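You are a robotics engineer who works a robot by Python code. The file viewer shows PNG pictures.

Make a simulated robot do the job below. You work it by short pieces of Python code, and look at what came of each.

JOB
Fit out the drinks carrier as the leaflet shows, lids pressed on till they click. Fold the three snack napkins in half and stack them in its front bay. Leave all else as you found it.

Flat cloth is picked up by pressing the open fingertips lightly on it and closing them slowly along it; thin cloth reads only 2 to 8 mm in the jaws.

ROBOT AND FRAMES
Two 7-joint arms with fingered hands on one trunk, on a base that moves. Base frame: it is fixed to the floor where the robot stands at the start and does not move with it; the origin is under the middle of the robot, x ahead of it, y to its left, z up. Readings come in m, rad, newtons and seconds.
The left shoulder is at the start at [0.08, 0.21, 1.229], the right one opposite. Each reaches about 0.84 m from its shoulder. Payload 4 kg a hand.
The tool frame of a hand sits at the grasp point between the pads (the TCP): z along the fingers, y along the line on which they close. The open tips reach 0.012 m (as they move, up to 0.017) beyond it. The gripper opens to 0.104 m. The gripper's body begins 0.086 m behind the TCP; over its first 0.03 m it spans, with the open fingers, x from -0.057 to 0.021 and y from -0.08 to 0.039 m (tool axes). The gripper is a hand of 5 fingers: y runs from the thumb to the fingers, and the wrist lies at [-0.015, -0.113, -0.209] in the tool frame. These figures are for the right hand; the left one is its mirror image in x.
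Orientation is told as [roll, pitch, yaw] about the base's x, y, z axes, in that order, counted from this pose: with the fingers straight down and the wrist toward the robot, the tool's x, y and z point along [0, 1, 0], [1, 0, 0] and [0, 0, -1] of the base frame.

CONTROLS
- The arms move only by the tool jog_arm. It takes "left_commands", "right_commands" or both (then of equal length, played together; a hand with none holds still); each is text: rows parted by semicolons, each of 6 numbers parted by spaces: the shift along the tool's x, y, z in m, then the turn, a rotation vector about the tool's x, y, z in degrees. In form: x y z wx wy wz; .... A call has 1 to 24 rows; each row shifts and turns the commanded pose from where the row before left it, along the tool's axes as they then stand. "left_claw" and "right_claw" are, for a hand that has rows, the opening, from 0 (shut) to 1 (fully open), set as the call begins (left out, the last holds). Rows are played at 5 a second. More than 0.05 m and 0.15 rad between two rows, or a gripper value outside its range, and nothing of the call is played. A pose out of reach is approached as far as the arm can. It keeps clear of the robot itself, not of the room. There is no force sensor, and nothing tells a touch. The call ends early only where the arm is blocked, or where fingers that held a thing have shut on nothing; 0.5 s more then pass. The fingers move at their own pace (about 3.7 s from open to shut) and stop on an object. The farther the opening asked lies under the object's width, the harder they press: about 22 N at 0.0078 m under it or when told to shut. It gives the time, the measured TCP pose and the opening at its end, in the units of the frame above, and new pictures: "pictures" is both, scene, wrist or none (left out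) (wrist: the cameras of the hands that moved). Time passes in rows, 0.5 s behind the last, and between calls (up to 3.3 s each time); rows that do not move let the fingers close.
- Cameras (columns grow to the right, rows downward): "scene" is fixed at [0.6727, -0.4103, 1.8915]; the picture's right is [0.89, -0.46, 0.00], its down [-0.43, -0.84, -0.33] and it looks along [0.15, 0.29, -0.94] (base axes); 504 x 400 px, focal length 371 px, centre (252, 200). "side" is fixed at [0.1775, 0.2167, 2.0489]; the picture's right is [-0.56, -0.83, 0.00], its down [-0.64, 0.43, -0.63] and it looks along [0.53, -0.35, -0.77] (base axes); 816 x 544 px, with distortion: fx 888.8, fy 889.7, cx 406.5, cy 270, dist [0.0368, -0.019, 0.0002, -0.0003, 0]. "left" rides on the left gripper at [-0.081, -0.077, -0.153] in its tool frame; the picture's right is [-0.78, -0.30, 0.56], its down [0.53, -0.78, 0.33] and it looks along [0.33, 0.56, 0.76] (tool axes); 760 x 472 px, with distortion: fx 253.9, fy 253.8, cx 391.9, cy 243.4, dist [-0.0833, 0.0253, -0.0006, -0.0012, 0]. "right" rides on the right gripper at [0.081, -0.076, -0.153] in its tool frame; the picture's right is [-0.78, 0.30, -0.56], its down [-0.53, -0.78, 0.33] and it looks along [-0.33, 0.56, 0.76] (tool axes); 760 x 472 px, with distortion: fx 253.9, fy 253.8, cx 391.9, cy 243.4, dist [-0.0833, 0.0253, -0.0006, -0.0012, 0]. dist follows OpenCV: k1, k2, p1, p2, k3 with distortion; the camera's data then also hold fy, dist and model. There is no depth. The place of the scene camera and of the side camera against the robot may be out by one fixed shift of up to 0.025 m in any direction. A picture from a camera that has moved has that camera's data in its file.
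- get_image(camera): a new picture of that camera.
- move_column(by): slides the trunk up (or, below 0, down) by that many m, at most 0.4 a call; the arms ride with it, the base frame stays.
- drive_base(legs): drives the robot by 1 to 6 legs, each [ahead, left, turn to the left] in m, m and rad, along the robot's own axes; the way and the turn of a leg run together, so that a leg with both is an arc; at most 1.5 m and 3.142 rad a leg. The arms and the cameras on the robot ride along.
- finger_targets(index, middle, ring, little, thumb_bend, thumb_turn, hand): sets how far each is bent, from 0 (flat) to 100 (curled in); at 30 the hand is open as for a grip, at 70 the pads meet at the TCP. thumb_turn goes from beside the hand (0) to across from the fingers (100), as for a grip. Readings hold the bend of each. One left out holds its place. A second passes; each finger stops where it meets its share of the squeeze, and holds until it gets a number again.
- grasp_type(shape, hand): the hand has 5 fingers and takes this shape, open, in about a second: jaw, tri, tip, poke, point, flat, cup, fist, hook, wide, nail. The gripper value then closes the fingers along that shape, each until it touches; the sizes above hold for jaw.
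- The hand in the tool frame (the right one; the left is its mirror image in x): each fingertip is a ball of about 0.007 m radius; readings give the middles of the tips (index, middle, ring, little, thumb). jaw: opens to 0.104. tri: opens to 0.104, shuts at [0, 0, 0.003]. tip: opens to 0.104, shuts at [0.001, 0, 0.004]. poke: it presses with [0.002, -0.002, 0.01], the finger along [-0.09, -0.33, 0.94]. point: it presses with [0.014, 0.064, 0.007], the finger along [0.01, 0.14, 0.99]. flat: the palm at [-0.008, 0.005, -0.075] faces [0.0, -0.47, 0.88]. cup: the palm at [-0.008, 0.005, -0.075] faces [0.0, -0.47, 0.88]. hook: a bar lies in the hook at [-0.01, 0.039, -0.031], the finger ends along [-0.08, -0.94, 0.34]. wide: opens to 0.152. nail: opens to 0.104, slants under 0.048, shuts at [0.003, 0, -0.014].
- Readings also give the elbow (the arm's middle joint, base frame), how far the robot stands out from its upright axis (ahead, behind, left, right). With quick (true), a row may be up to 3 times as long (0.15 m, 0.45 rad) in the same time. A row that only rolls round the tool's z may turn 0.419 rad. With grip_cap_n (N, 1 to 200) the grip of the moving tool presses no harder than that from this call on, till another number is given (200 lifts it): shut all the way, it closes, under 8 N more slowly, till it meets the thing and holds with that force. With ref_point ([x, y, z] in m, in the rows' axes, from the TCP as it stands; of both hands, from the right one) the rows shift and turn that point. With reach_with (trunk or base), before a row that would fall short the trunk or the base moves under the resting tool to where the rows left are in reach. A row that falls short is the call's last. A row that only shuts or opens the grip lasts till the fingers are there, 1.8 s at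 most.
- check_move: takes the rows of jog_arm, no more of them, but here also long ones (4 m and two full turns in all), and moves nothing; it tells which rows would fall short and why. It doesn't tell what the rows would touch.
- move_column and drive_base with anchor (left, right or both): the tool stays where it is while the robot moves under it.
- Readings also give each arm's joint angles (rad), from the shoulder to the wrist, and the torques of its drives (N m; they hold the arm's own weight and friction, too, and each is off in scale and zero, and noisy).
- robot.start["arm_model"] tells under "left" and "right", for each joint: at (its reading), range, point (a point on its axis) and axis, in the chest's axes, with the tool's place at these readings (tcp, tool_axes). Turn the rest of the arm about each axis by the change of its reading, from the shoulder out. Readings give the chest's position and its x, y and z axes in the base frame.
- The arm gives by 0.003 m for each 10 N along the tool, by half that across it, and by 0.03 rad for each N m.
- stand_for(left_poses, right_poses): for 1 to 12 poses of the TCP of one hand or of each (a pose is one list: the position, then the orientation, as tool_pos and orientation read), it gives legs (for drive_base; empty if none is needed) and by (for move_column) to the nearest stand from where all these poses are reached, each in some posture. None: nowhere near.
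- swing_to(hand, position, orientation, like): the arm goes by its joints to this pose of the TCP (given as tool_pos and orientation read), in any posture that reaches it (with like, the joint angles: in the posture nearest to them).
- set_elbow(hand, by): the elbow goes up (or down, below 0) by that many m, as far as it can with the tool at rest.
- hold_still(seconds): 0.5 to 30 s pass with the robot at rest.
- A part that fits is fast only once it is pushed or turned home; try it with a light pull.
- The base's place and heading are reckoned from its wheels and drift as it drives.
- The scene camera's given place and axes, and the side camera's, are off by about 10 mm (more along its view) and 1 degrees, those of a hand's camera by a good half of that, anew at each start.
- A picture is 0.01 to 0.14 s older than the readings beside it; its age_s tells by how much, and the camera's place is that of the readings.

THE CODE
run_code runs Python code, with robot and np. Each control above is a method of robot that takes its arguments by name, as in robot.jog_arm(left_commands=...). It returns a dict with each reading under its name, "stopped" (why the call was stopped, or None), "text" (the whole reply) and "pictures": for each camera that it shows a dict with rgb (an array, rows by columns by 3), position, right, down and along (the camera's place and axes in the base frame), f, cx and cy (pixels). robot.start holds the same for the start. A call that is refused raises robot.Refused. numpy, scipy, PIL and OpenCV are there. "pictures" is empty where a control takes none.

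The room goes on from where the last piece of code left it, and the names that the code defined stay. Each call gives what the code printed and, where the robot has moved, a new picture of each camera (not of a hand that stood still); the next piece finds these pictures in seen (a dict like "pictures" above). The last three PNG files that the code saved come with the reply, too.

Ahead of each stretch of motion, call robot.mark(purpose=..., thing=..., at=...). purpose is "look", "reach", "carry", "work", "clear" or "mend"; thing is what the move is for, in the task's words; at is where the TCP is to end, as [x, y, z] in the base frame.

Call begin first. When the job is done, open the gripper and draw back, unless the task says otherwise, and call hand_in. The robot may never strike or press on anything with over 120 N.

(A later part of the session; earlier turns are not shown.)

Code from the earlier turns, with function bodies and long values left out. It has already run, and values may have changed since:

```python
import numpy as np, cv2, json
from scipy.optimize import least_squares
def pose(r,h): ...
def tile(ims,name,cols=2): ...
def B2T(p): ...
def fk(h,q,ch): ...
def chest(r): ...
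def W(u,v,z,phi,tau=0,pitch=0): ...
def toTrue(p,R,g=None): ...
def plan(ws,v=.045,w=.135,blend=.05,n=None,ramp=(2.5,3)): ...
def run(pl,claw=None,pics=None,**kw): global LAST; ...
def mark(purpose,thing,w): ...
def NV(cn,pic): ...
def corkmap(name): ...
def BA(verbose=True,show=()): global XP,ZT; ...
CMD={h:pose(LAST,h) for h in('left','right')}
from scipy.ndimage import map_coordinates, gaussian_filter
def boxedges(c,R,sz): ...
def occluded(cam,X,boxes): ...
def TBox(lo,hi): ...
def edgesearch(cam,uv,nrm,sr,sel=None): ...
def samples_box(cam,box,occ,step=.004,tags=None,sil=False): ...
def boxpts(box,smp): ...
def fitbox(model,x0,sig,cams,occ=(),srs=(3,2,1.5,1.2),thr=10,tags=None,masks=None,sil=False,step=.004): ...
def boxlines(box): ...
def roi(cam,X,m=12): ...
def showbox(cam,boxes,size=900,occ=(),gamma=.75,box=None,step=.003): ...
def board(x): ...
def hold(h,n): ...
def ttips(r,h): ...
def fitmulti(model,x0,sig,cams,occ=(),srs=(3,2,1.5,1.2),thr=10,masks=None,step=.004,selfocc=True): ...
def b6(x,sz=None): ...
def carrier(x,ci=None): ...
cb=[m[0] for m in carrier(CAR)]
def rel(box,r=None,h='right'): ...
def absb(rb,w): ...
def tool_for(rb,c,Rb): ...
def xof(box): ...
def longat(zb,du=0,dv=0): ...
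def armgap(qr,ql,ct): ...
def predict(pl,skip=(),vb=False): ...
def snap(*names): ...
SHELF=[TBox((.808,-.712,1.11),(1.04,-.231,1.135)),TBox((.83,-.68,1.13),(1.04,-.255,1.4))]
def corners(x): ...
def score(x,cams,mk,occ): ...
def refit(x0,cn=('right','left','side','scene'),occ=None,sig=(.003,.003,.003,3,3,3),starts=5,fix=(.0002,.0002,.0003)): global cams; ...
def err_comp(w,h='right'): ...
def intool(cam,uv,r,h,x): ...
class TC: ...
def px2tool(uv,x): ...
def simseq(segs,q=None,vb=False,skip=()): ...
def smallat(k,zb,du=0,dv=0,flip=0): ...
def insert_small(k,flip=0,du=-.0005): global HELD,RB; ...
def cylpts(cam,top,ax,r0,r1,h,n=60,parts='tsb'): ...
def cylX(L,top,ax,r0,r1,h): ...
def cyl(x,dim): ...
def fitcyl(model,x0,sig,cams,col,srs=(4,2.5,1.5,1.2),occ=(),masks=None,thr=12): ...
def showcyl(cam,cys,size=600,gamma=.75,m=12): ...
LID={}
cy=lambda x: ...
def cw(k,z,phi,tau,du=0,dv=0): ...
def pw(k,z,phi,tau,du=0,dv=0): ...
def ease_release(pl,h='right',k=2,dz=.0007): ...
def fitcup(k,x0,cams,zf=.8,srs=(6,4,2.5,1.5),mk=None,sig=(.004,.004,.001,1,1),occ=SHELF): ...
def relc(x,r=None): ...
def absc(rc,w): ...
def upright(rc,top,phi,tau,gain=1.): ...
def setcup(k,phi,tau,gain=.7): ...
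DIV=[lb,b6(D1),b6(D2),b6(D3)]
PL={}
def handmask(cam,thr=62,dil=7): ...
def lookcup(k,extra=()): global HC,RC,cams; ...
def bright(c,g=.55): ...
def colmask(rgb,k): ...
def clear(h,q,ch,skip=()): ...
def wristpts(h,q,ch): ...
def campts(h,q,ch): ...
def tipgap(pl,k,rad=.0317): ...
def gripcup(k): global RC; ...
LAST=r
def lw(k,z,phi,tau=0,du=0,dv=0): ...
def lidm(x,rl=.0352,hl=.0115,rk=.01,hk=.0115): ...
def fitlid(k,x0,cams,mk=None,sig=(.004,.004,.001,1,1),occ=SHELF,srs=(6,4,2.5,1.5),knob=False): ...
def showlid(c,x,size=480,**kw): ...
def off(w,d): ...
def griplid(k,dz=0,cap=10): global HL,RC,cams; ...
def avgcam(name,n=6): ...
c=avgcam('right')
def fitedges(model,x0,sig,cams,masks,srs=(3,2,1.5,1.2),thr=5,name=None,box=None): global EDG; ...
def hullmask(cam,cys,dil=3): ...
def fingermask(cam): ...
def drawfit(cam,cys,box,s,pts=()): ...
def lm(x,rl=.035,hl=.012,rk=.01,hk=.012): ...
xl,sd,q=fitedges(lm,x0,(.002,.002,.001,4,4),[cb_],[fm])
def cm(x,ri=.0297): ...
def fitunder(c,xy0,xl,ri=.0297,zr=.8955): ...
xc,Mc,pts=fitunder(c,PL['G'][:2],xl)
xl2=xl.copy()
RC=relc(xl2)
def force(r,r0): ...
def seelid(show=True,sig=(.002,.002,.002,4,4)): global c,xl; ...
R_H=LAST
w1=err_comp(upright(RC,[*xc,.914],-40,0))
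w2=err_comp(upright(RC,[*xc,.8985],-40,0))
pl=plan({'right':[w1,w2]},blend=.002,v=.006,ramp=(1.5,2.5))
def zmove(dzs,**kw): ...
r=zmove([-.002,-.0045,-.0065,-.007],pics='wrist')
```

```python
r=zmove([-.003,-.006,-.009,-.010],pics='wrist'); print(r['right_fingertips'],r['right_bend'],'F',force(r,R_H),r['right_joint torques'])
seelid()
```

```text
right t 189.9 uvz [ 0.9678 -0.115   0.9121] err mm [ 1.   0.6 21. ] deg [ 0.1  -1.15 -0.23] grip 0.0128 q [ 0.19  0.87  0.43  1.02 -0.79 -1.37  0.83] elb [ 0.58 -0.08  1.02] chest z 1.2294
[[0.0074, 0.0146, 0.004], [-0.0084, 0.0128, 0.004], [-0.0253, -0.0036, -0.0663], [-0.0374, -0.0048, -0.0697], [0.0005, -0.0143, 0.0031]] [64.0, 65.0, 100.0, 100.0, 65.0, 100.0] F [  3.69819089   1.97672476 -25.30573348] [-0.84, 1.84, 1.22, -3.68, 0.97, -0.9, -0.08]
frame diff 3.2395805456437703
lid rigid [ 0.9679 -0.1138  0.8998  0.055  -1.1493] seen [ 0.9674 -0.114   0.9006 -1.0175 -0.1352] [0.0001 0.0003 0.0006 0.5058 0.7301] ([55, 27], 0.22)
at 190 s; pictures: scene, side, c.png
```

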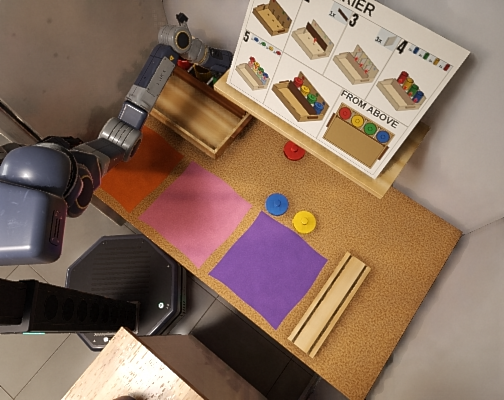

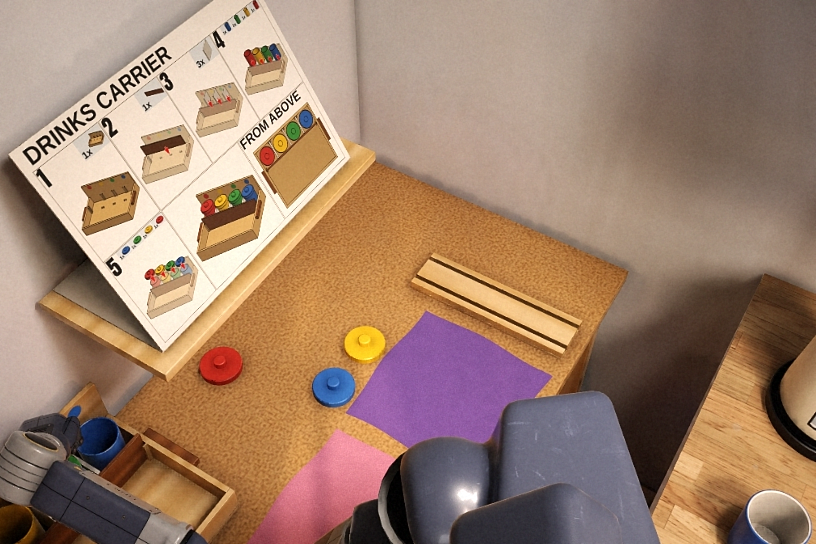

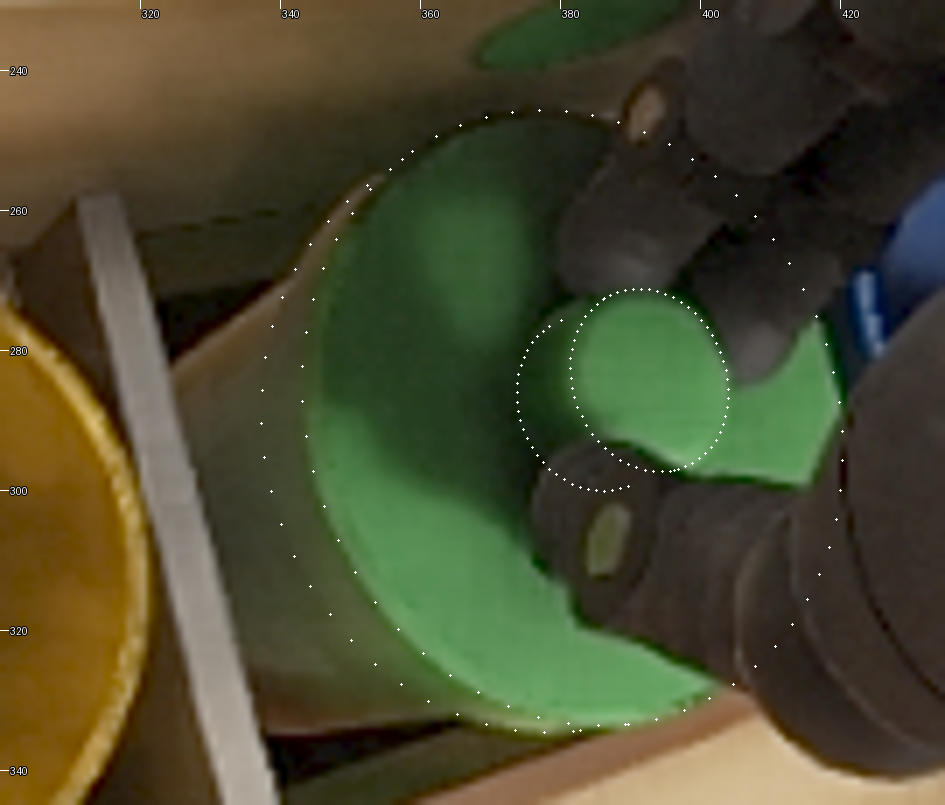

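```python
r=zmove([-.003,-.006,-.009],pics='wrist'); print(r['right_fingertips'],r['right_bend'],'F',force(r,R_H),r['right_joint torques'])
seelid()
```

```text
right t 190.7 uvz [ 0.9681 -0.1147  0.912 ] err mm [ 1.2  0.9 29.9] deg [ 0.21 -1.46 -0.23] grip 0.0132 q [ 0.2   0.87  0.43  1.01 -0.79 -1.36  0.83] elb [ 0.58 -0.08  1.02] chest z 1.2295
[[0.0074, 0.0146, 0.004], [-0.0084, 0.0128, 0.004], [-0.0253, -0.0036, -0.0663], [-0.0374, -0.0048, -0.0697], [-0.0006, -0.0155, 0.0033]] [64.0, 65.0, 100.0, 100.0, 65.0, 100.0] F [  4.01881891   3.0745243  -37.27143006] [-1.67, -5.01, 2.59, -7.53, 1.74, -1.49, -0.13]
frame diff 1.1705963797204877
lid rigid [ 0.9683 -0.1135  0.8997  0.1628 -1.4654] seen [ 0.9676 -0.1141  0.8998 -1.1362 -0.2096] [0.0001 0.0003 0.0007 0.8355 0.8042] ([52, 28], 0.31)
at 191 s; pictures: scene, side, c.png
```

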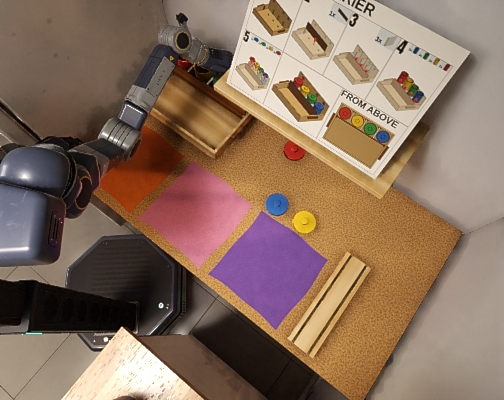

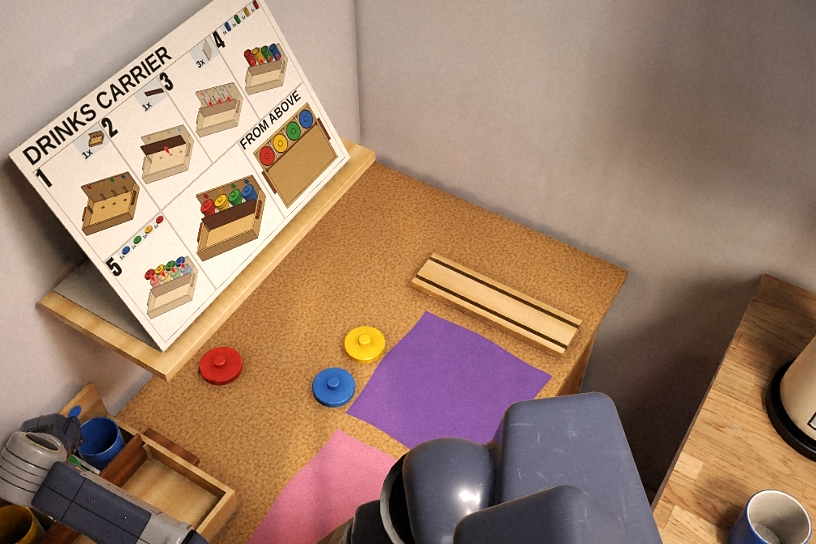

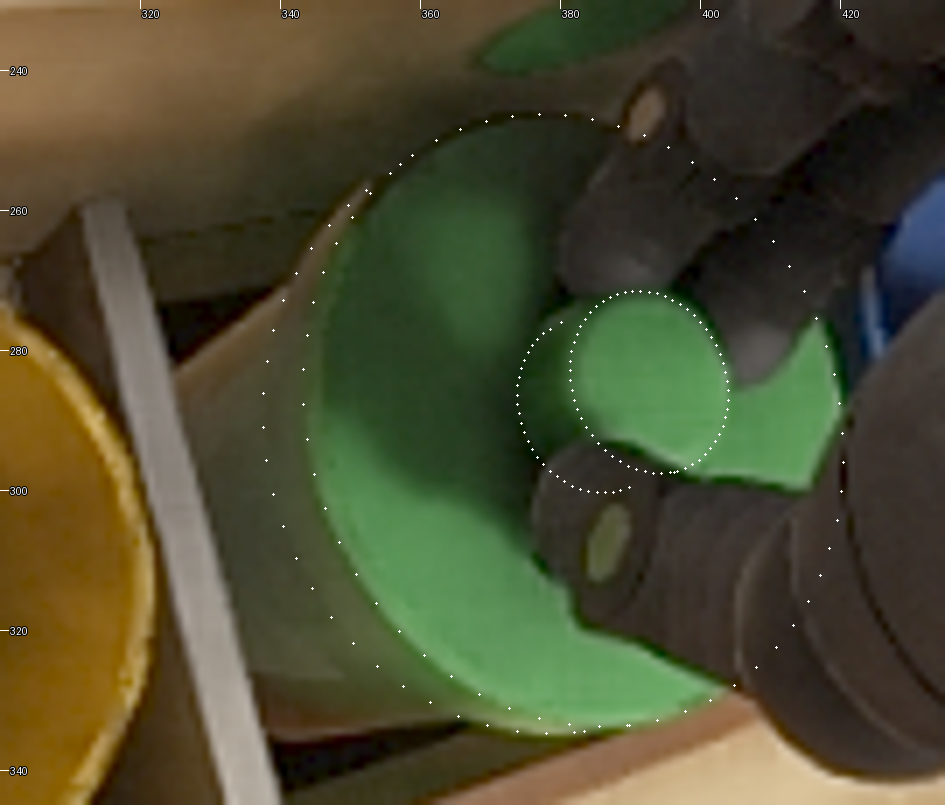

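```python
r=zmove([.012,.026,.036,.044,.049,.0505],pics='wrist'); print(r['right_fingertips'],r['right_bend'],'F',force(r,R_H),r['right_joint torques'])
seelid()
```

```text
right t 192.7 uvz [ 0.9675 -0.1151  0.9351] err mm [0.7 0.5 2.5] deg [-0.12 -0.07 -0.18] grip 0.0121 q [ 0.19  0.91  0.42  1.06 -0.8  -1.44  0.78] elb [ 0.59 -0.08  1.03] chest z 1.2292
[[0.0074, 0.0146, 0.004], [-0.0084, 0.0128, 0.004], [-0.0253, -0.0036, -0.0663], [-0.0374, -0.0048, -0.0697], [0.0002, -0.0152, 0.0028]] [64.0, 65.0, 100.0, 100.0, 65.0, 100.0] F [-0.03605099  0.87940365  0.48304522] [-0.54, 14.51, -2.06, 5.43, -0.64, 0.71, 0.09]
frame diff 1.4513334448409159
lid rigid [ 0.9674 -0.114   0.9228 -0.1576 -0.0695] seen [ 0.9669 -0.1139  0.923  -0.499   1.2669] [0.0001 0.0003 0.0006 0.6728 0.6997] ([54, 29], 0.27)
at 193 s; pictures: scene, right, left, side, c.png
```

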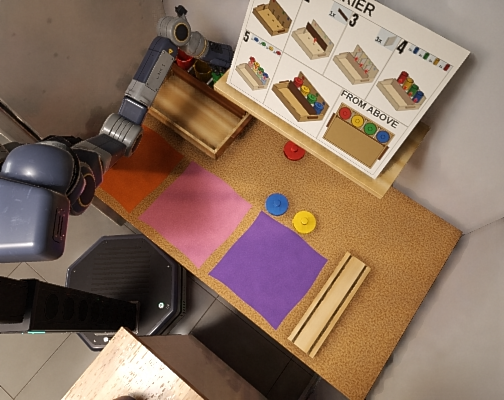

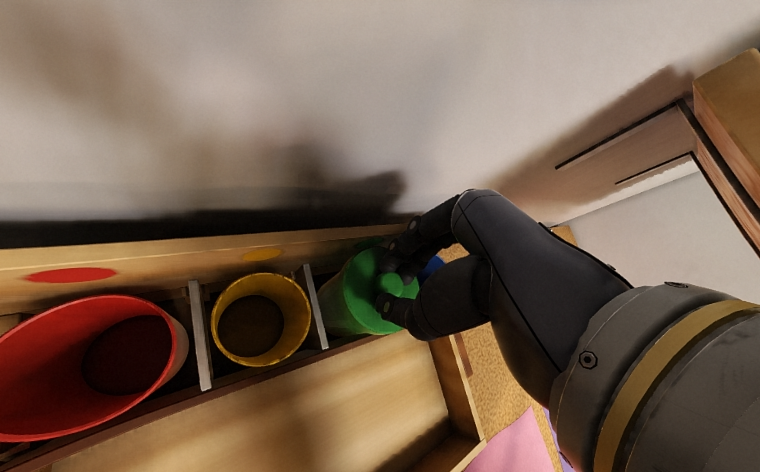

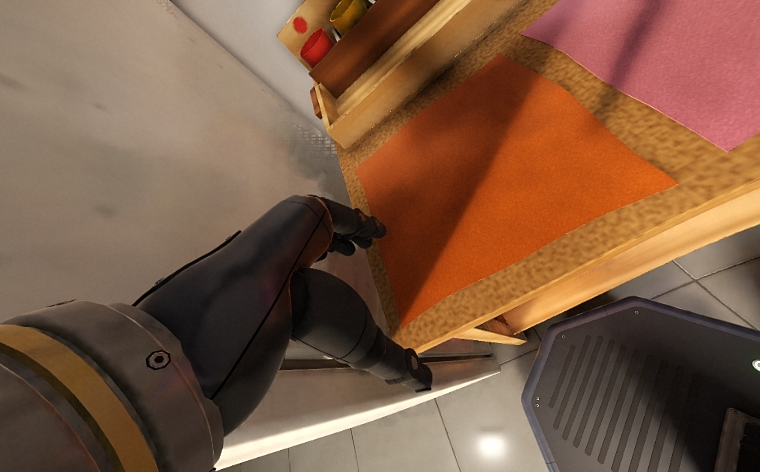

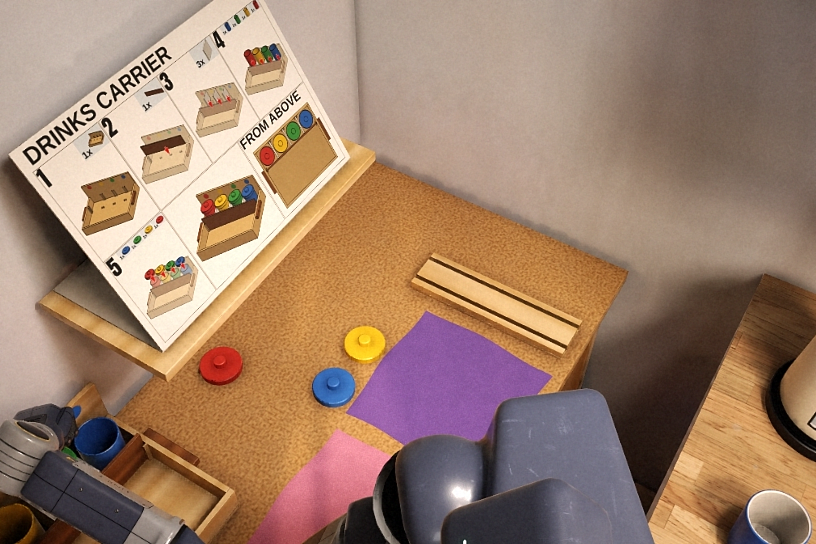

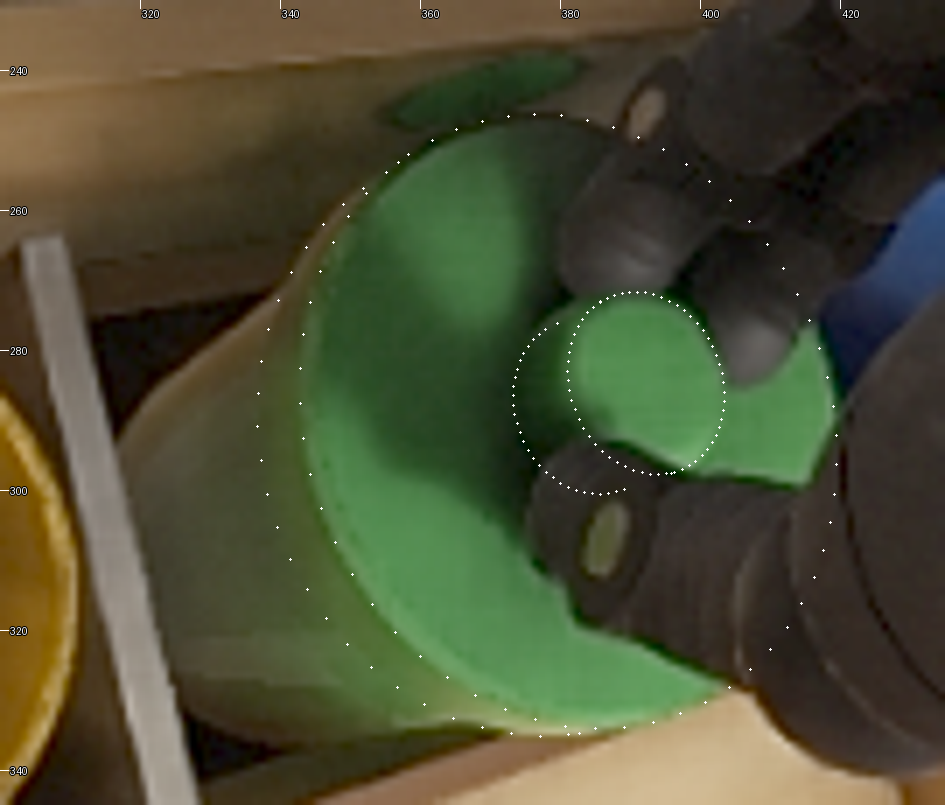

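```python
def leave_to(k0,k,ws,bl,dzdown=-.0238):
    r=zmove(np.array([.2,.6,.9,1])*dzdown); print('down: lid',np.round(absc(RC,toTrue(*pose(r,'right'))),4),'F',np.round(force(r,R_H),1))
    cur=toTrue(*CMD['right'])
    pl=plan({'right':[(cur[0]+[0,0,.03],cur[1])]+ws},v=.04,blend=[.012]+bl,ramp=(2.5,4)); pl=ease_release(pl,k=2,dz=.001); predict(pl); P=pl['right']
    mark('clear',NAME[k0]+' lid',toTrue(*P[4])); r=run({'right':P[:5]},claw={'right':.28})
    if r['stopped']: return r
    mark('reach',NAME[k]+' lid',ws[-1]); r=run({'right':P[5:]},claw={'right':.38},pics='wrist'); print(r['right_fingertips'],r['right_bend'])
    cams=[NV('right',r['pictures']['right'])]+snap('side','scene')
    x=fitlid(k,[*LID[k][:2],.812,0,0],cams,mk=[handmask(cams[0],dil=3),None,None],sig=(.003,.003,.0005,.3,.3))
    print(B2T(ttips(r,'right'))[[0,1,4]]-[*x[:2],0]); tile([showlid(c,x) for c in cams],'c.png',cols=3); return r
NAME=dict(G='green',B='blue',Y='yellow',R='red')
x=fitlid('B',[*LID['B'][:2],.812,0,0],snap('side','scene'),sig=(.004,.004,.0005,.3,.3)); assert np.linalg.norm(x[:2]-LID['B'][:2])<.002
r=leave_to('G','B',[W(.80,-.15,.935,-40),W(.755,-.30,.905,-40),lw('B',.862,-40),off(lw('B',.824,-40),[-.0003,-.0008,-.0026])],[.06,.05,.012])
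```

```text
lid B [ 0.7543 -0.4888  0.8116  0.019  -0.0054] [0.0003 0.0003 0.0004 0.291  0.2923] ([64, 64], 0.09)
right t 193.7 uvz [ 0.9673 -0.1144  0.9133] err mm [0.5 1.2 4.5] deg [-0.07 -0.11 -0.18] grip 0.0121 q [ 0.19  0.88  0.42  1.03 -0.79 -1.4   0.82] elb [ 0.59 -0.08  1.02] chest z 1.2293
down: lid [ 0.9672 -0.1133  0.901  -0.1138 -0.1065] F [ 1.1  1.  -3.7]
right rows 20 ikerr 0.0 d 0.397 q [ 0.73  0.37  0.89  1.56 -0.13 -1.17 -0.27] elb [ 0.5  -0.19  0.95] clear (0.057, 'palm', 'wall', 0)
arms gap (0.07, 'upper', 'cam', 7)
right t 196.0 uvz [ 0.9235 -0.1234  0.9402] err mm [0.2 1.1 2.4] deg [ 0.16 -0.28 -0.05] grip 0.0295 q [ 0.13  0.78  0.43  1.3  -0.77 -1.53  0.72] elb [ 0.56 -0.08  1.  ] chest z 1.2292
right t 199.5 uvz [ 0.754  -0.4883  0.8239] err mm [0.3 1.1 2.5] deg [ 0.29 -0.1  -0.03] grip 0.0387 q [ 0.75  0.36  0.87  1.58 -0.11 -1.18 -0.26] elb [ 0.49 -0.19  0.94] chest z 1.2292
[[0.0084, 0.0257, 0.0041], [-0.0091, 0.0274, 0.0038], [-0.0256, -0.0069, -0.0563], [-0.0359, -0.0076, -0.0622], [0.0002, -0.0268, 0.0034]] [55.0, 55.0, 95.0, 96.0, 55.0, 100.0]
lid B [ 0.7542 -0.4882  0.8118  0.0501 -0.0043] [0.0003 0.0004 0.0005 0.2968 0.2993] ([8, 17, 27], 0.23)
[[ 0.02481881 -0.01020103  0.81979066]
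 [ 0.01486411 -0.02469551  0.81999976]
 [-0.02065589  0.01728439  0.82055465]]
at 200 s; pictures: scene, right, side, c.png
```

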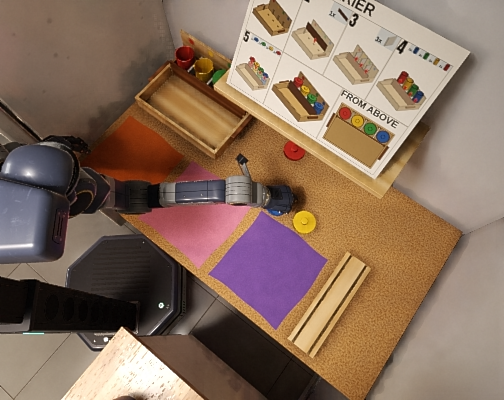

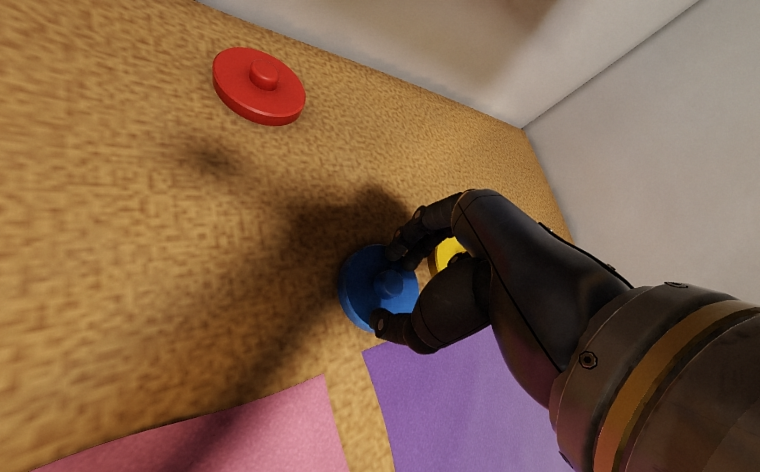

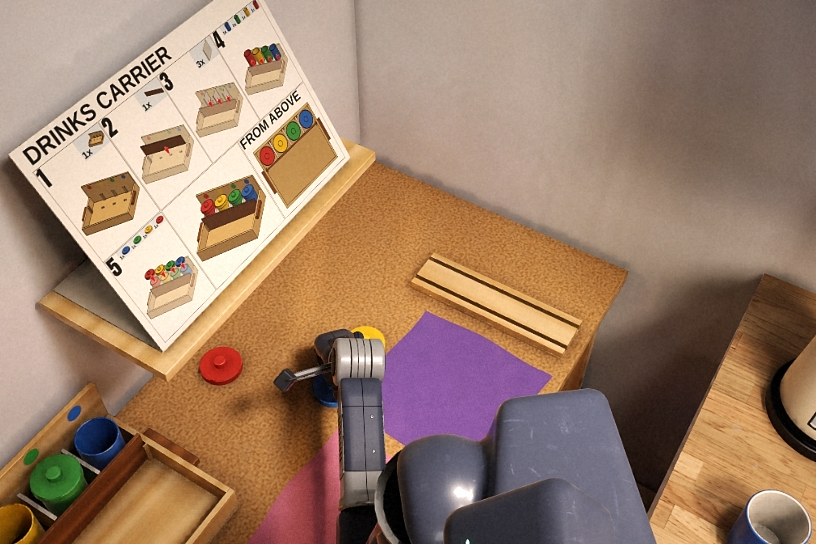

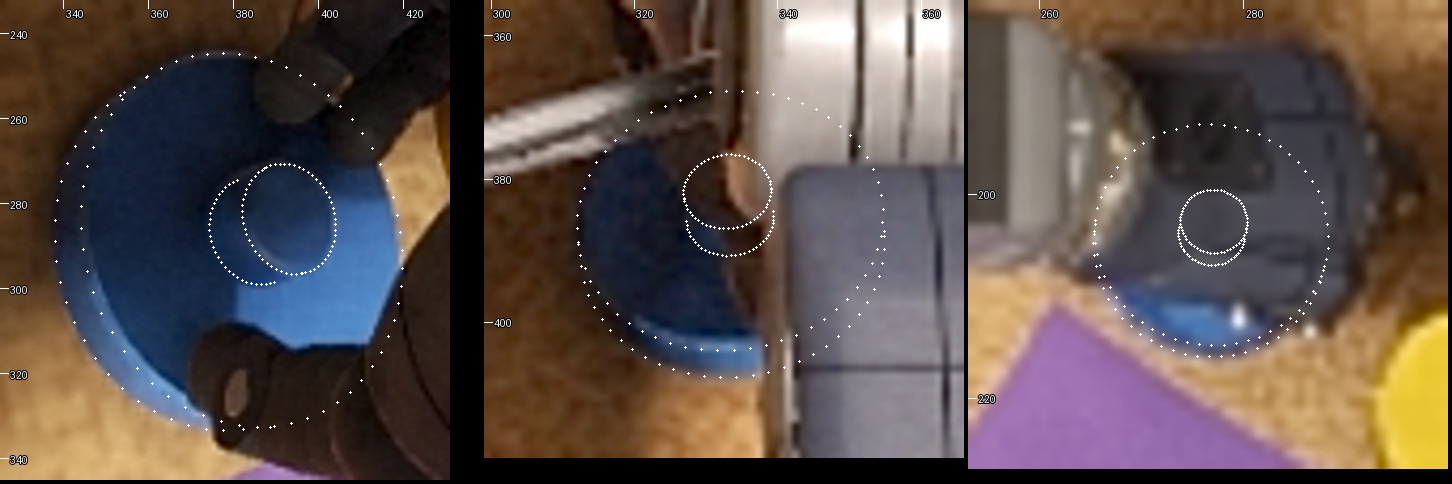

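```python
def hover(k,ws,bl,phi):
    global R_H,RC,xc,xl,pl
    pl=plan({'right':ws+[upright(RC,[PL[k][0]-.002,PL[k][1]-.001,.920],phi,0)]},v=.038,blend=bl,ramp=(3,3)); predict(pl)
    mark('carry',NAME[k]+' lid',upright(RC,[*PL[k][:2],.90],phi,0))
    r=run(pl,pics='wrist'); R_H=r; print(r['right_fingertips'],r['right_bend'])
    seelid(False); xc,Mc,pts=fitunder(c,PL[k][:2],xl)
    drawfit(c,[m[0] for m in lm(xl)]+Mc[:1],np.array([300,230,435,350]),7,pts).save('c.png')
x=fitcup('B',[.9655,-.193,.8955,0,0],snap('side'),occ=SHELF+cb+DIV,sig=(.003,.003,.0003,.3,.3),srs=(4,2.5,1.5)); PL['B'][:2]=x[:2]
r=griplid('B',0)
assert .008<r['right_grip_width']<.024
hover('B',[lw('B',.865,-40),W(.755,-.31,.905,-40),W(.79,-.19,.934,-45)],[.025,.05,.05],-47)
```

```text
B [ 0.9642 -0.1918  0.8955 -0.0267  0.0214] [0.0004 0.0003 0.0003 0.2874 0.2966] ([45], 0.19)
right t 202.0 uvz [ 0.7535 -0.4878  0.8242] err mm [-0.2  1.6  2.8] deg [ 0.29 -0.1  -0.03] grip 0.0145 q [ 0.75  0.36  0.87  1.58 -0.12 -1.19 -0.26] elb [ 0.49 -0.19  0.94] chest z 1.2292
[[0.0091, 0.0157, 0.0038], [-0.0092, 0.0155, 0.0027], [-0.0248, -0.0078, -0.0629], [-0.0356, -0.0069, -0.0687], [-0.0005, -0.0129, 0.003]] [63.0, 64.0, 100.0, 100.0, 66.0, 100.0]
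lid B [ 0.755  -0.489   0.8117 -0.0195 -0.0669] [0.0002 0.0003 0.0004 0.4909 0.4892] ([13, 23, 32], 0.26)
(array([0.00004261, 0.00188867, 0.01249456]), array([ 0.00450994, -0.00311248, -0.99998499]))
[[ 0.01638637 -0.0019927   0.82041415]
 [ 0.00446093 -0.01588176  0.82142304]
 [-0.0116887   0.00904794  0.82122334]]
right rows 17 ikerr 0.0 d 0.49 q [ 0.28  0.88  0.47  1.1  -0.83 -1.43  0.75] elb [ 0.6  -0.1   1.03] clear (0.042, 'palm', 'shelf', 11)
arms gap (0.075, 'upper', 'cam', 10)
right t 205.9 uvz [ 0.9615 -0.1901  0.9342] err mm [0.7 1.4 1.7] deg [ 0.01 -0.02  0.15] grip 0.0143 q [ 0.28  0.88  0.48  1.13 -0.82 -1.44  0.74] elb [ 0.59 -0.1   1.02] chest z 1.2286
[[0.0091, 0.0157, 0.0038], [-0.0092, 0.0155, 0.0027], [-0.0256, -0.004, -0.0659], [-0.0373, -0.006, -0.0707], [-0.0005, -0.0129, 0.003]] [63.0, 64.0, 100.0, 100.0, 66.0, 100.0]
frame diff 1.1679220561998216
lid rigid [ 0.9629 -0.1914  0.9217  0.0145 -0.0249] seen [ 0.9631 -0.1897  0.923  -0.3513 -1.0164] [0.0001 0.0003 0.0005 0.5222 0.7177] ([63, 29], 0.22)
cup [ 0.9657 -0.1902] [24, 19] 0.39
at 206 s; pictures: scene, right, side, c.png
```

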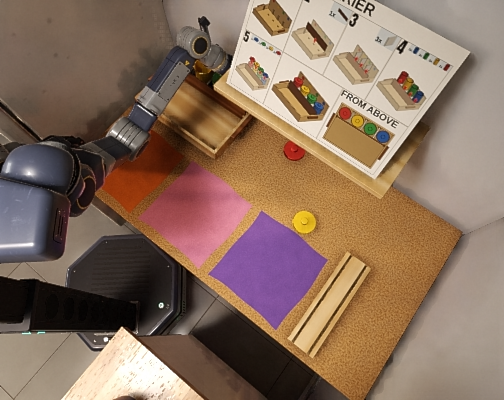

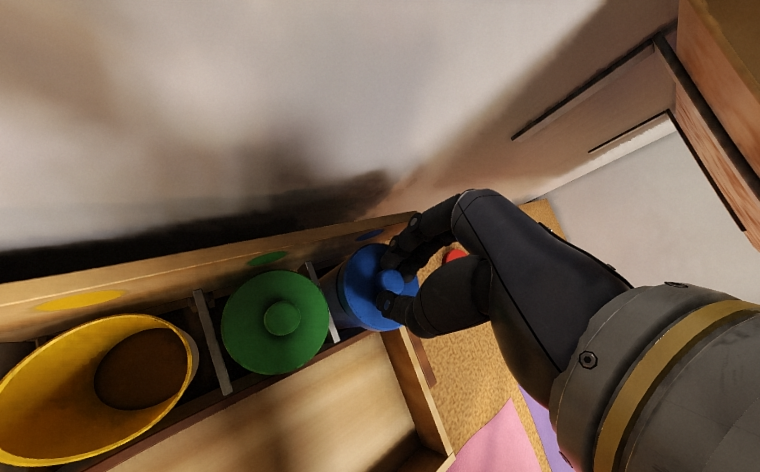

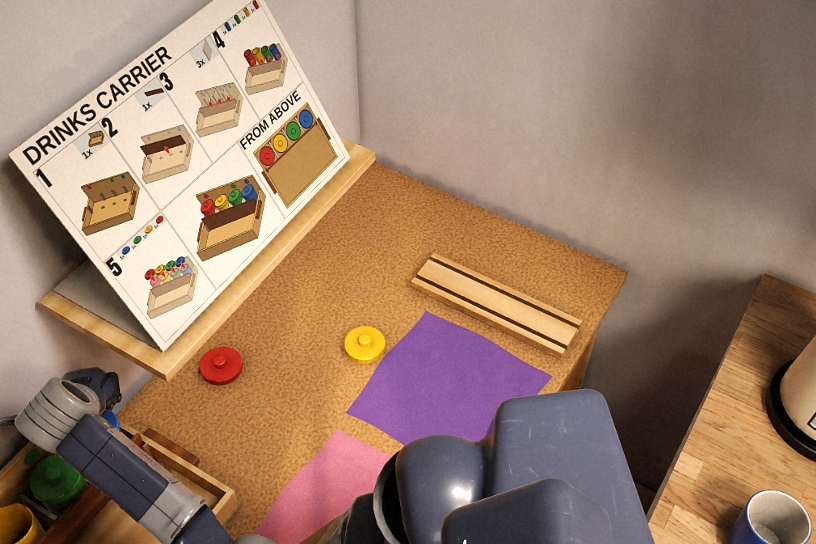

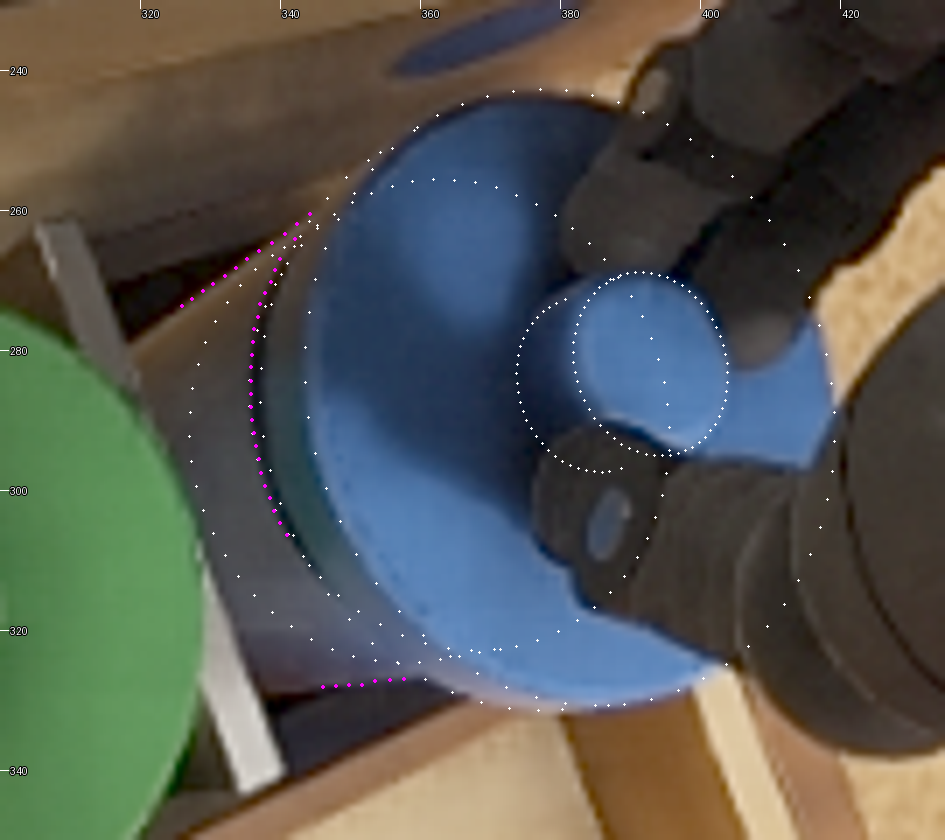

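```python
def seat(k,phi,cup,lid):
    global RC
    PL[k][:2]=cup; RC=relc(np.array(lid,float))
    w1=err_comp(upright(RC,[*cup,.914],phi,0)); w2=err_comp(upright(RC,[*cup,.8985],phi,0))
    pl=plan({'right':[w1,w2]},blend=.002,v=.006,ramp=(1.5,2.5))
    r=run(pl); x=seelid(); print('F',np.round(force(r,R_H),1))
    if x[2]>.9038 or np.hypot(*x[3:])>3.5: print('NOT DOWN'); return
    mark('work',NAME[k]+' lid',off(toTrue(*pose(LAST,'right')),[0,0,-.002]))
    r=zmove([-.003,-.009,-.015,-.020,-.0235,-.024]); seelid(); print('F',np.round(force(r,R_H),1),r['right_fingertips'])
    if r['stopped']: return
    r=zmove([.012,.025,.035,.043,.0475,.0485],pics='wrist'); seelid(); print('F',np.round(force(r,R_H),1))
seat('B',-47,[.9655,-.1905],[.9631,-.1902,.9223,-.2,-.5])
```

```text
right t 207.3 uvz [ 0.9643 -0.191   0.9133] err mm [1.  0.9 4.6] deg [ 0.22 -0.46 -0.16] grip 0.0154 q [ 0.29  0.86  0.48  1.08 -0.82 -1.4   0.77] elb [ 0.59 -0.1   1.02] chest z 1.2287
frame diff 11.668413618792744
lid rigid [ 0.9659 -0.191   0.9014  0.2041 -0.4337] seen [ 0.9652 -0.1908  0.9022 -0.2567 -0.3015] [0.0001 0.0003 0.0005 0.564  0.7503] ([48, 30], 0.2)
F [ 0.3 -0.1 -4.5]
right t 208.5 uvz [ 0.9646 -0.1904  0.9117] err mm [ 1.3  1.5 27. ] deg [-0.07 -1.66 -0.27] grip 0.0152 q [ 0.29  0.86  0.48  1.06 -0.82 -1.37  0.8 ] elb [ 0.59 -0.1   1.02] chest z 1.229
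frame diff 6.048502081474874
lid rigid [ 0.9664 -0.1905  0.8998 -0.091  -1.6382] seen [ 0.9659 -0.1906  0.9008 -1.7199 -0.9176] [0.0001 0.0003 0.0006 0.8009 0.8987] ([50, 28], 0.26)
F [  6.7  -0.2 -36.1] [[0.0086, 0.0147, 0.0049], [-0.0092, 0.0155, 0.0027], [-0.0256, -0.004, -0.0659], [-0.0373, -0.006, -0.0707], [-0.0009, -0.0133, 0.0029]]
right t 210.1 uvz [ 0.9638 -0.191   0.9349] err mm [0.4 0.9 1.7] deg [-0.13 -0.08 -0.16] grip 0.0141 q [ 0.29  0.89  0.47  1.11 -0.82 -1.45  0.74] elb [ 0.6  -0.1   1.03] chest z 1.2286
frame diff 8.17610299583705
lid rigid [ 0.9652 -0.1911  0.923  -0.1456 -0.0547] seen [ 0.965  -0.1915  0.923  -1.1527  2.5992] [0.0001 0.0003 0.0007 0.7198 0.7523] ([58, 29], 0.24)
F [1.  0.3 0.2]
at 210 s; pictures: scene, side, c.png
```

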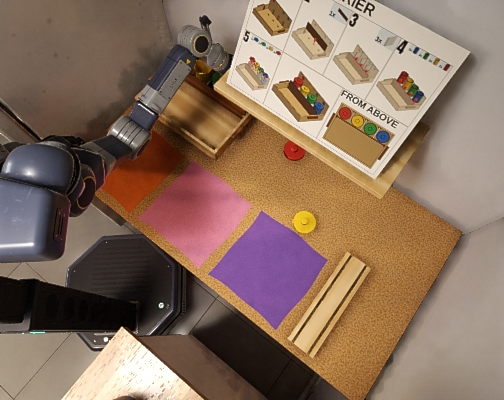

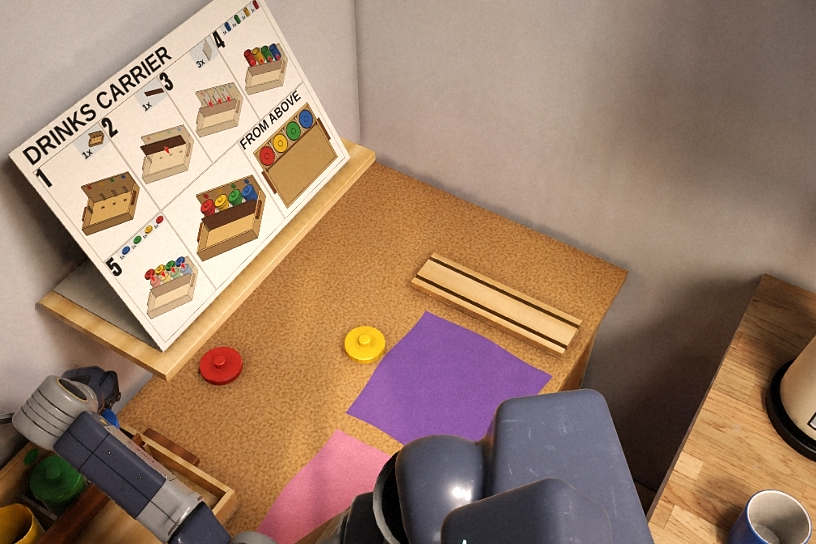

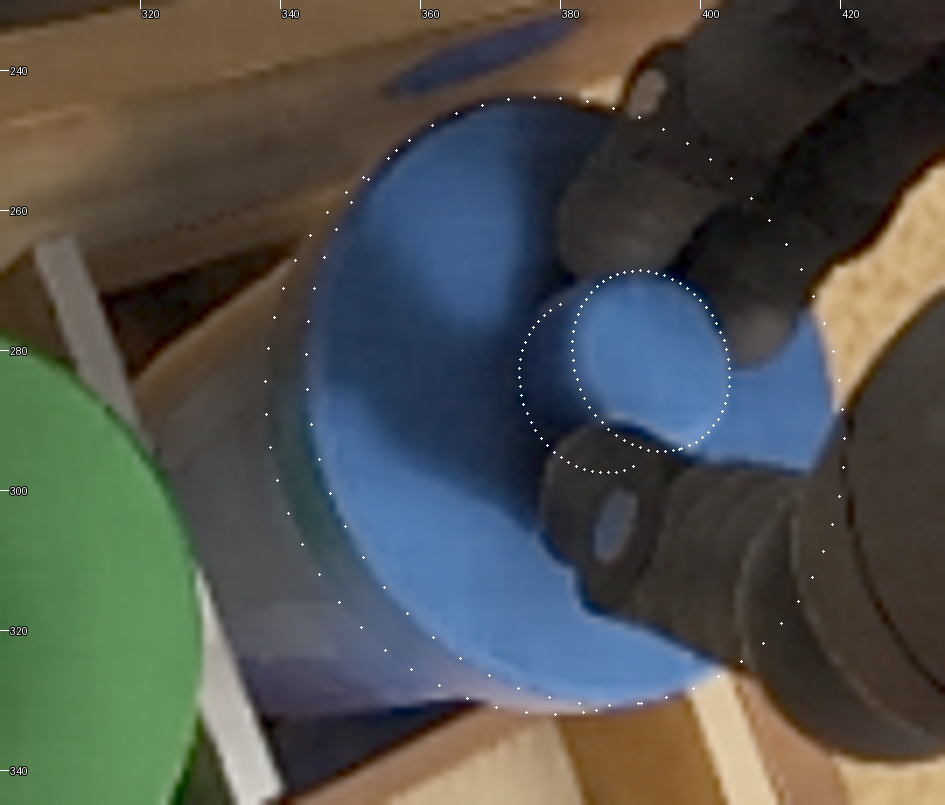

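```python
x=fitlid('Y',[*LID['Y'][:2],.812,0,0],snap('side','scene'),sig=(.004,.004,.0005,.3,.3)); assert np.linalg.norm(x[:2]-LID['Y'][:2])<.002
r=leave_to('B','Y',[W(.79,-.19,.935,-47),W(.755,-.32,.905,-46),lw('Y',.862,-45),off(lw('Y',.824,-45),[-.0003,-.001,-.0026])],[.05,.05,.012])
```

```text
lid Y [ 0.7576 -0.5878  0.8117  0.0236  0.0297] [0.0003 0.0003 0.0004 0.2911 0.2935] ([62, 63], 0.24)
right t 211.0 uvz [ 0.9642 -0.1908  0.9128] err mm [0.9 1.1 3.4] deg [-0.14 -0.24 -0.16] grip 0.0141 q [ 0.29  0.86  0.47  1.08 -0.82 -1.4   0.78] elb [ 0.59 -0.1   1.02] chest z 1.2287
down: lid [ 0.9657 -0.1909  0.9009 -0.1521 -0.2166] F [ 0.5  0.2 -3. ]
right rows 21 ikerr 0.0 d 0.46 q [ 1.05  0.62  0.86  1.26 -0.21 -1.09 -0.43] elb [ 0.56 -0.24  0.98] clear (0.037, 'palm', 'shelf', 3)
arms gap (0.074, 'upper', 'cam', 7)
right t 213.5 uvz [ 0.9179 -0.1907  0.9399] err mm [1.  0.7 1.7] deg [ 0.01  0.04 -0.2 ] grip 0.0297 q [ 0.2   0.78  0.5   1.35 -0.81 -1.54  0.68] elb [ 0.57 -0.09  1.  ] chest z 1.2289
right t 217.0 uvz [ 0.757  -0.5876  0.8242] err mm [-0.2  1.1  2.8] deg [-0.28 -0.04  0.1 ] grip 0.0398 q [ 1.05  0.61  0.85  1.28 -0.2  -1.1  -0.43] elb [ 0.56 -0.24  0.98] chest z 1.229
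[[0.0088, 0.0271, 0.0043], [-0.0093, 0.0262, 0.0037], [-0.0252, -0.0076, -0.0548], [-0.0357, -0.0083, -0.062], [-0.0001, -0.0279, 0.0029]] [55.0, 55.0, 95.0, 96.0, 54.0, 100.0]
lid Y [ 0.7584 -0.587   0.8118  0.0923 -0.03  ] [0.0002 0.0003 0.0004 0.2795 0.2946] ([34, 18, 4], 0.29)
[[ 0.0240762  -0.01351     0.81998205]
 [ 0.01066177 -0.02569236  0.82063275]
 [-0.02116517  0.01901588  0.82118874]]
at 217 s; pictures: scene, right, side, c.png
```

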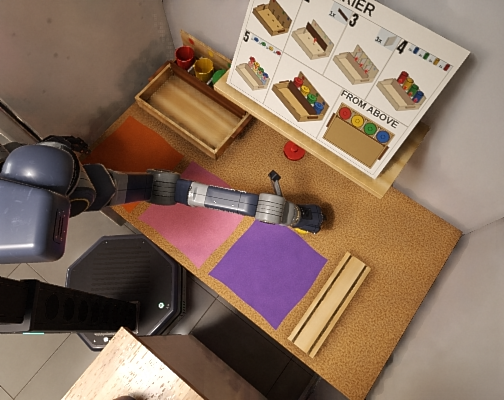

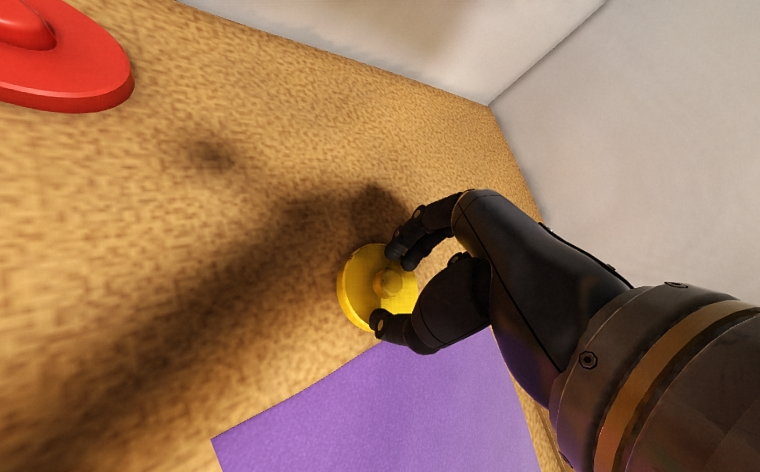

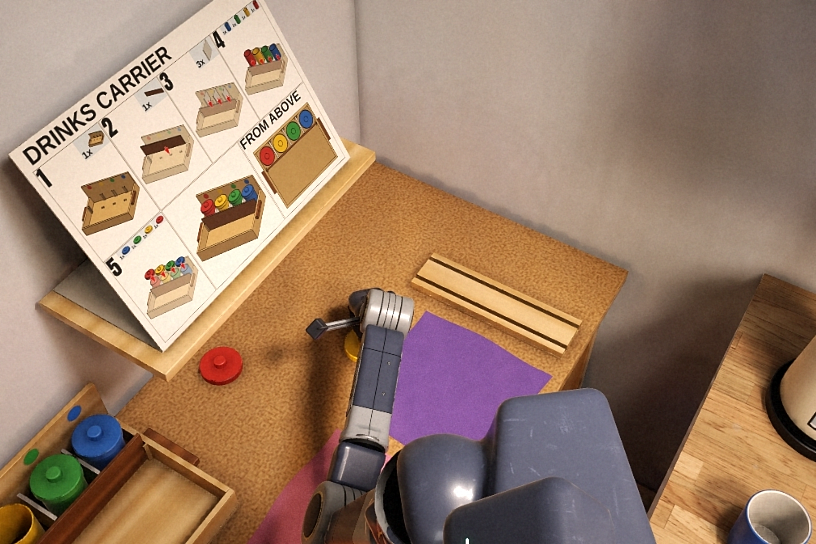

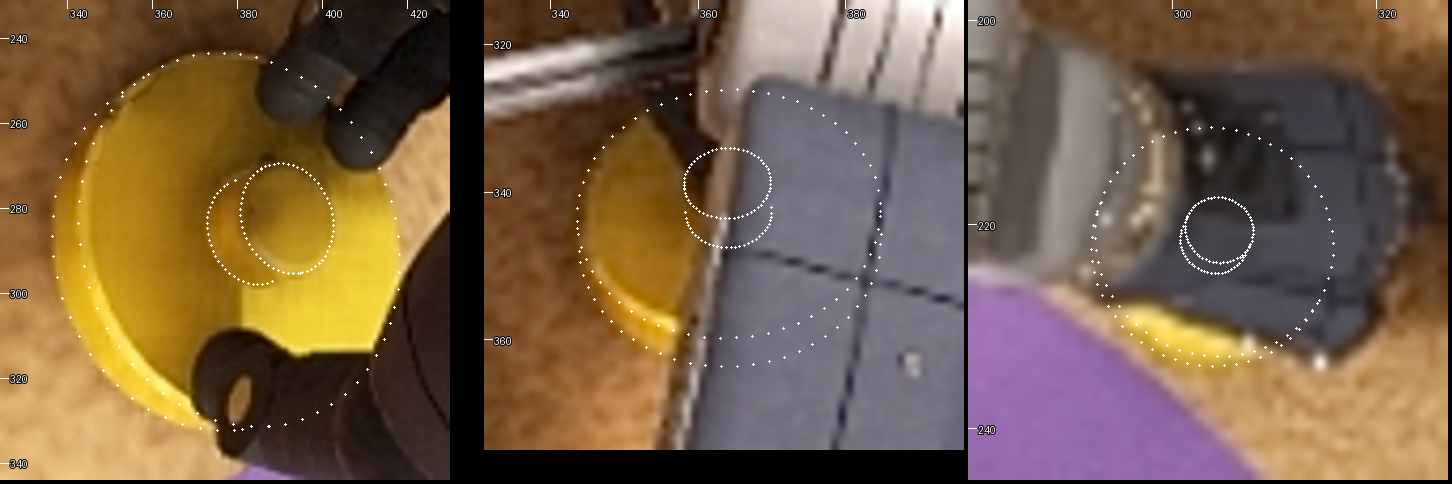

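```python
PL['Y'][:2]=[.9682,-.0305]
r=griplid('Y',0)
assert .008<r['right_grip_width']<.024
hover('Y',[lw('Y',.865,-45),W(.755,-.31,.905,-40),W(.79,-.12,.935,-35)],[.025,.05,.07],-33)
```

```text
right t 219.8 uvz [ 0.7571 -0.5873  0.8245] err mm [-0.1  1.4  3.1] deg [-0.28 -0.04  0.1 ] grip 0.015 q [ 1.05  0.61  0.85  1.28 -0.2  -1.1  -0.43] elb [ 0.56 -0.24  0.98] chest z 1.229
[[0.0088, 0.0183, 0.0039], [-0.0088, 0.0162, 0.0047], [-0.0259, -0.0071, -0.0635], [-0.0362, -0.0072, -0.068], [0.001, -0.011, 0.0032]] [62.0, 64.0, 100.0, 100.0, 67.0, 100.0]
lid Y [ 0.7599 -0.5889  0.8119 -0.0071 -0.0814] [0.0002 0.0002 0.0004 0.4501 0.4773] ([34, 19, 1], 0.21)
(array([0.00094003, 0.00308571, 0.01256688]), array([-0.00391469,  0.00290578, -0.99998812]))
[[ 0.01631872 -0.00512909  0.82064685]
 [ 0.00240825 -0.01611717  0.81989126]
 [-0.00994166  0.01003155  0.82125304]]
right rows 22 ikerr 0.0 d 0.52 q [ 0.08  0.97  0.38  0.92 -0.82 -1.41  0.85] elb [ 0.59 -0.06  1.04] clear (0.06, 'palm', 'wall', 21)
arms gap (0.062, 'upper', 'cam', 15)
right t 224.5 uvz [ 0.9636 -0.0288  0.9343] err mm [0.5 1.7 1.7] deg [-0.07 -0.1  -0.21] grip 0.0132 q [ 0.09  0.96  0.36  0.94 -0.8  -1.43  0.85] elb [ 0.59 -0.06  1.04] chest z 1.2289
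[[0.0085, 0.0183, 0.0033], [-0.0079, 0.0162, 0.0038], [-0.0248, -0.004, -0.0669], [-0.037, -0.0054, -0.0699], [0.0, -0.0116, 0.003]] [62.0, 63.0, 100.0, 100.0, 68.0, 100.0]
frame diff 4.607942127564675
lid rigid [ 0.9668 -0.0298  0.9217 -0.0698 -0.0977] seen [ 0.9667 -0.0291  0.9209 -1.8419  0.1429] [0.0001 0.0003 0.0004 0.4832 0.5516] ([73, 51], 0.24)
cup [ 0.9681 -0.0283] [9, 19] 0.34
at 225 s; pictures: scene, right, side, c.png
```

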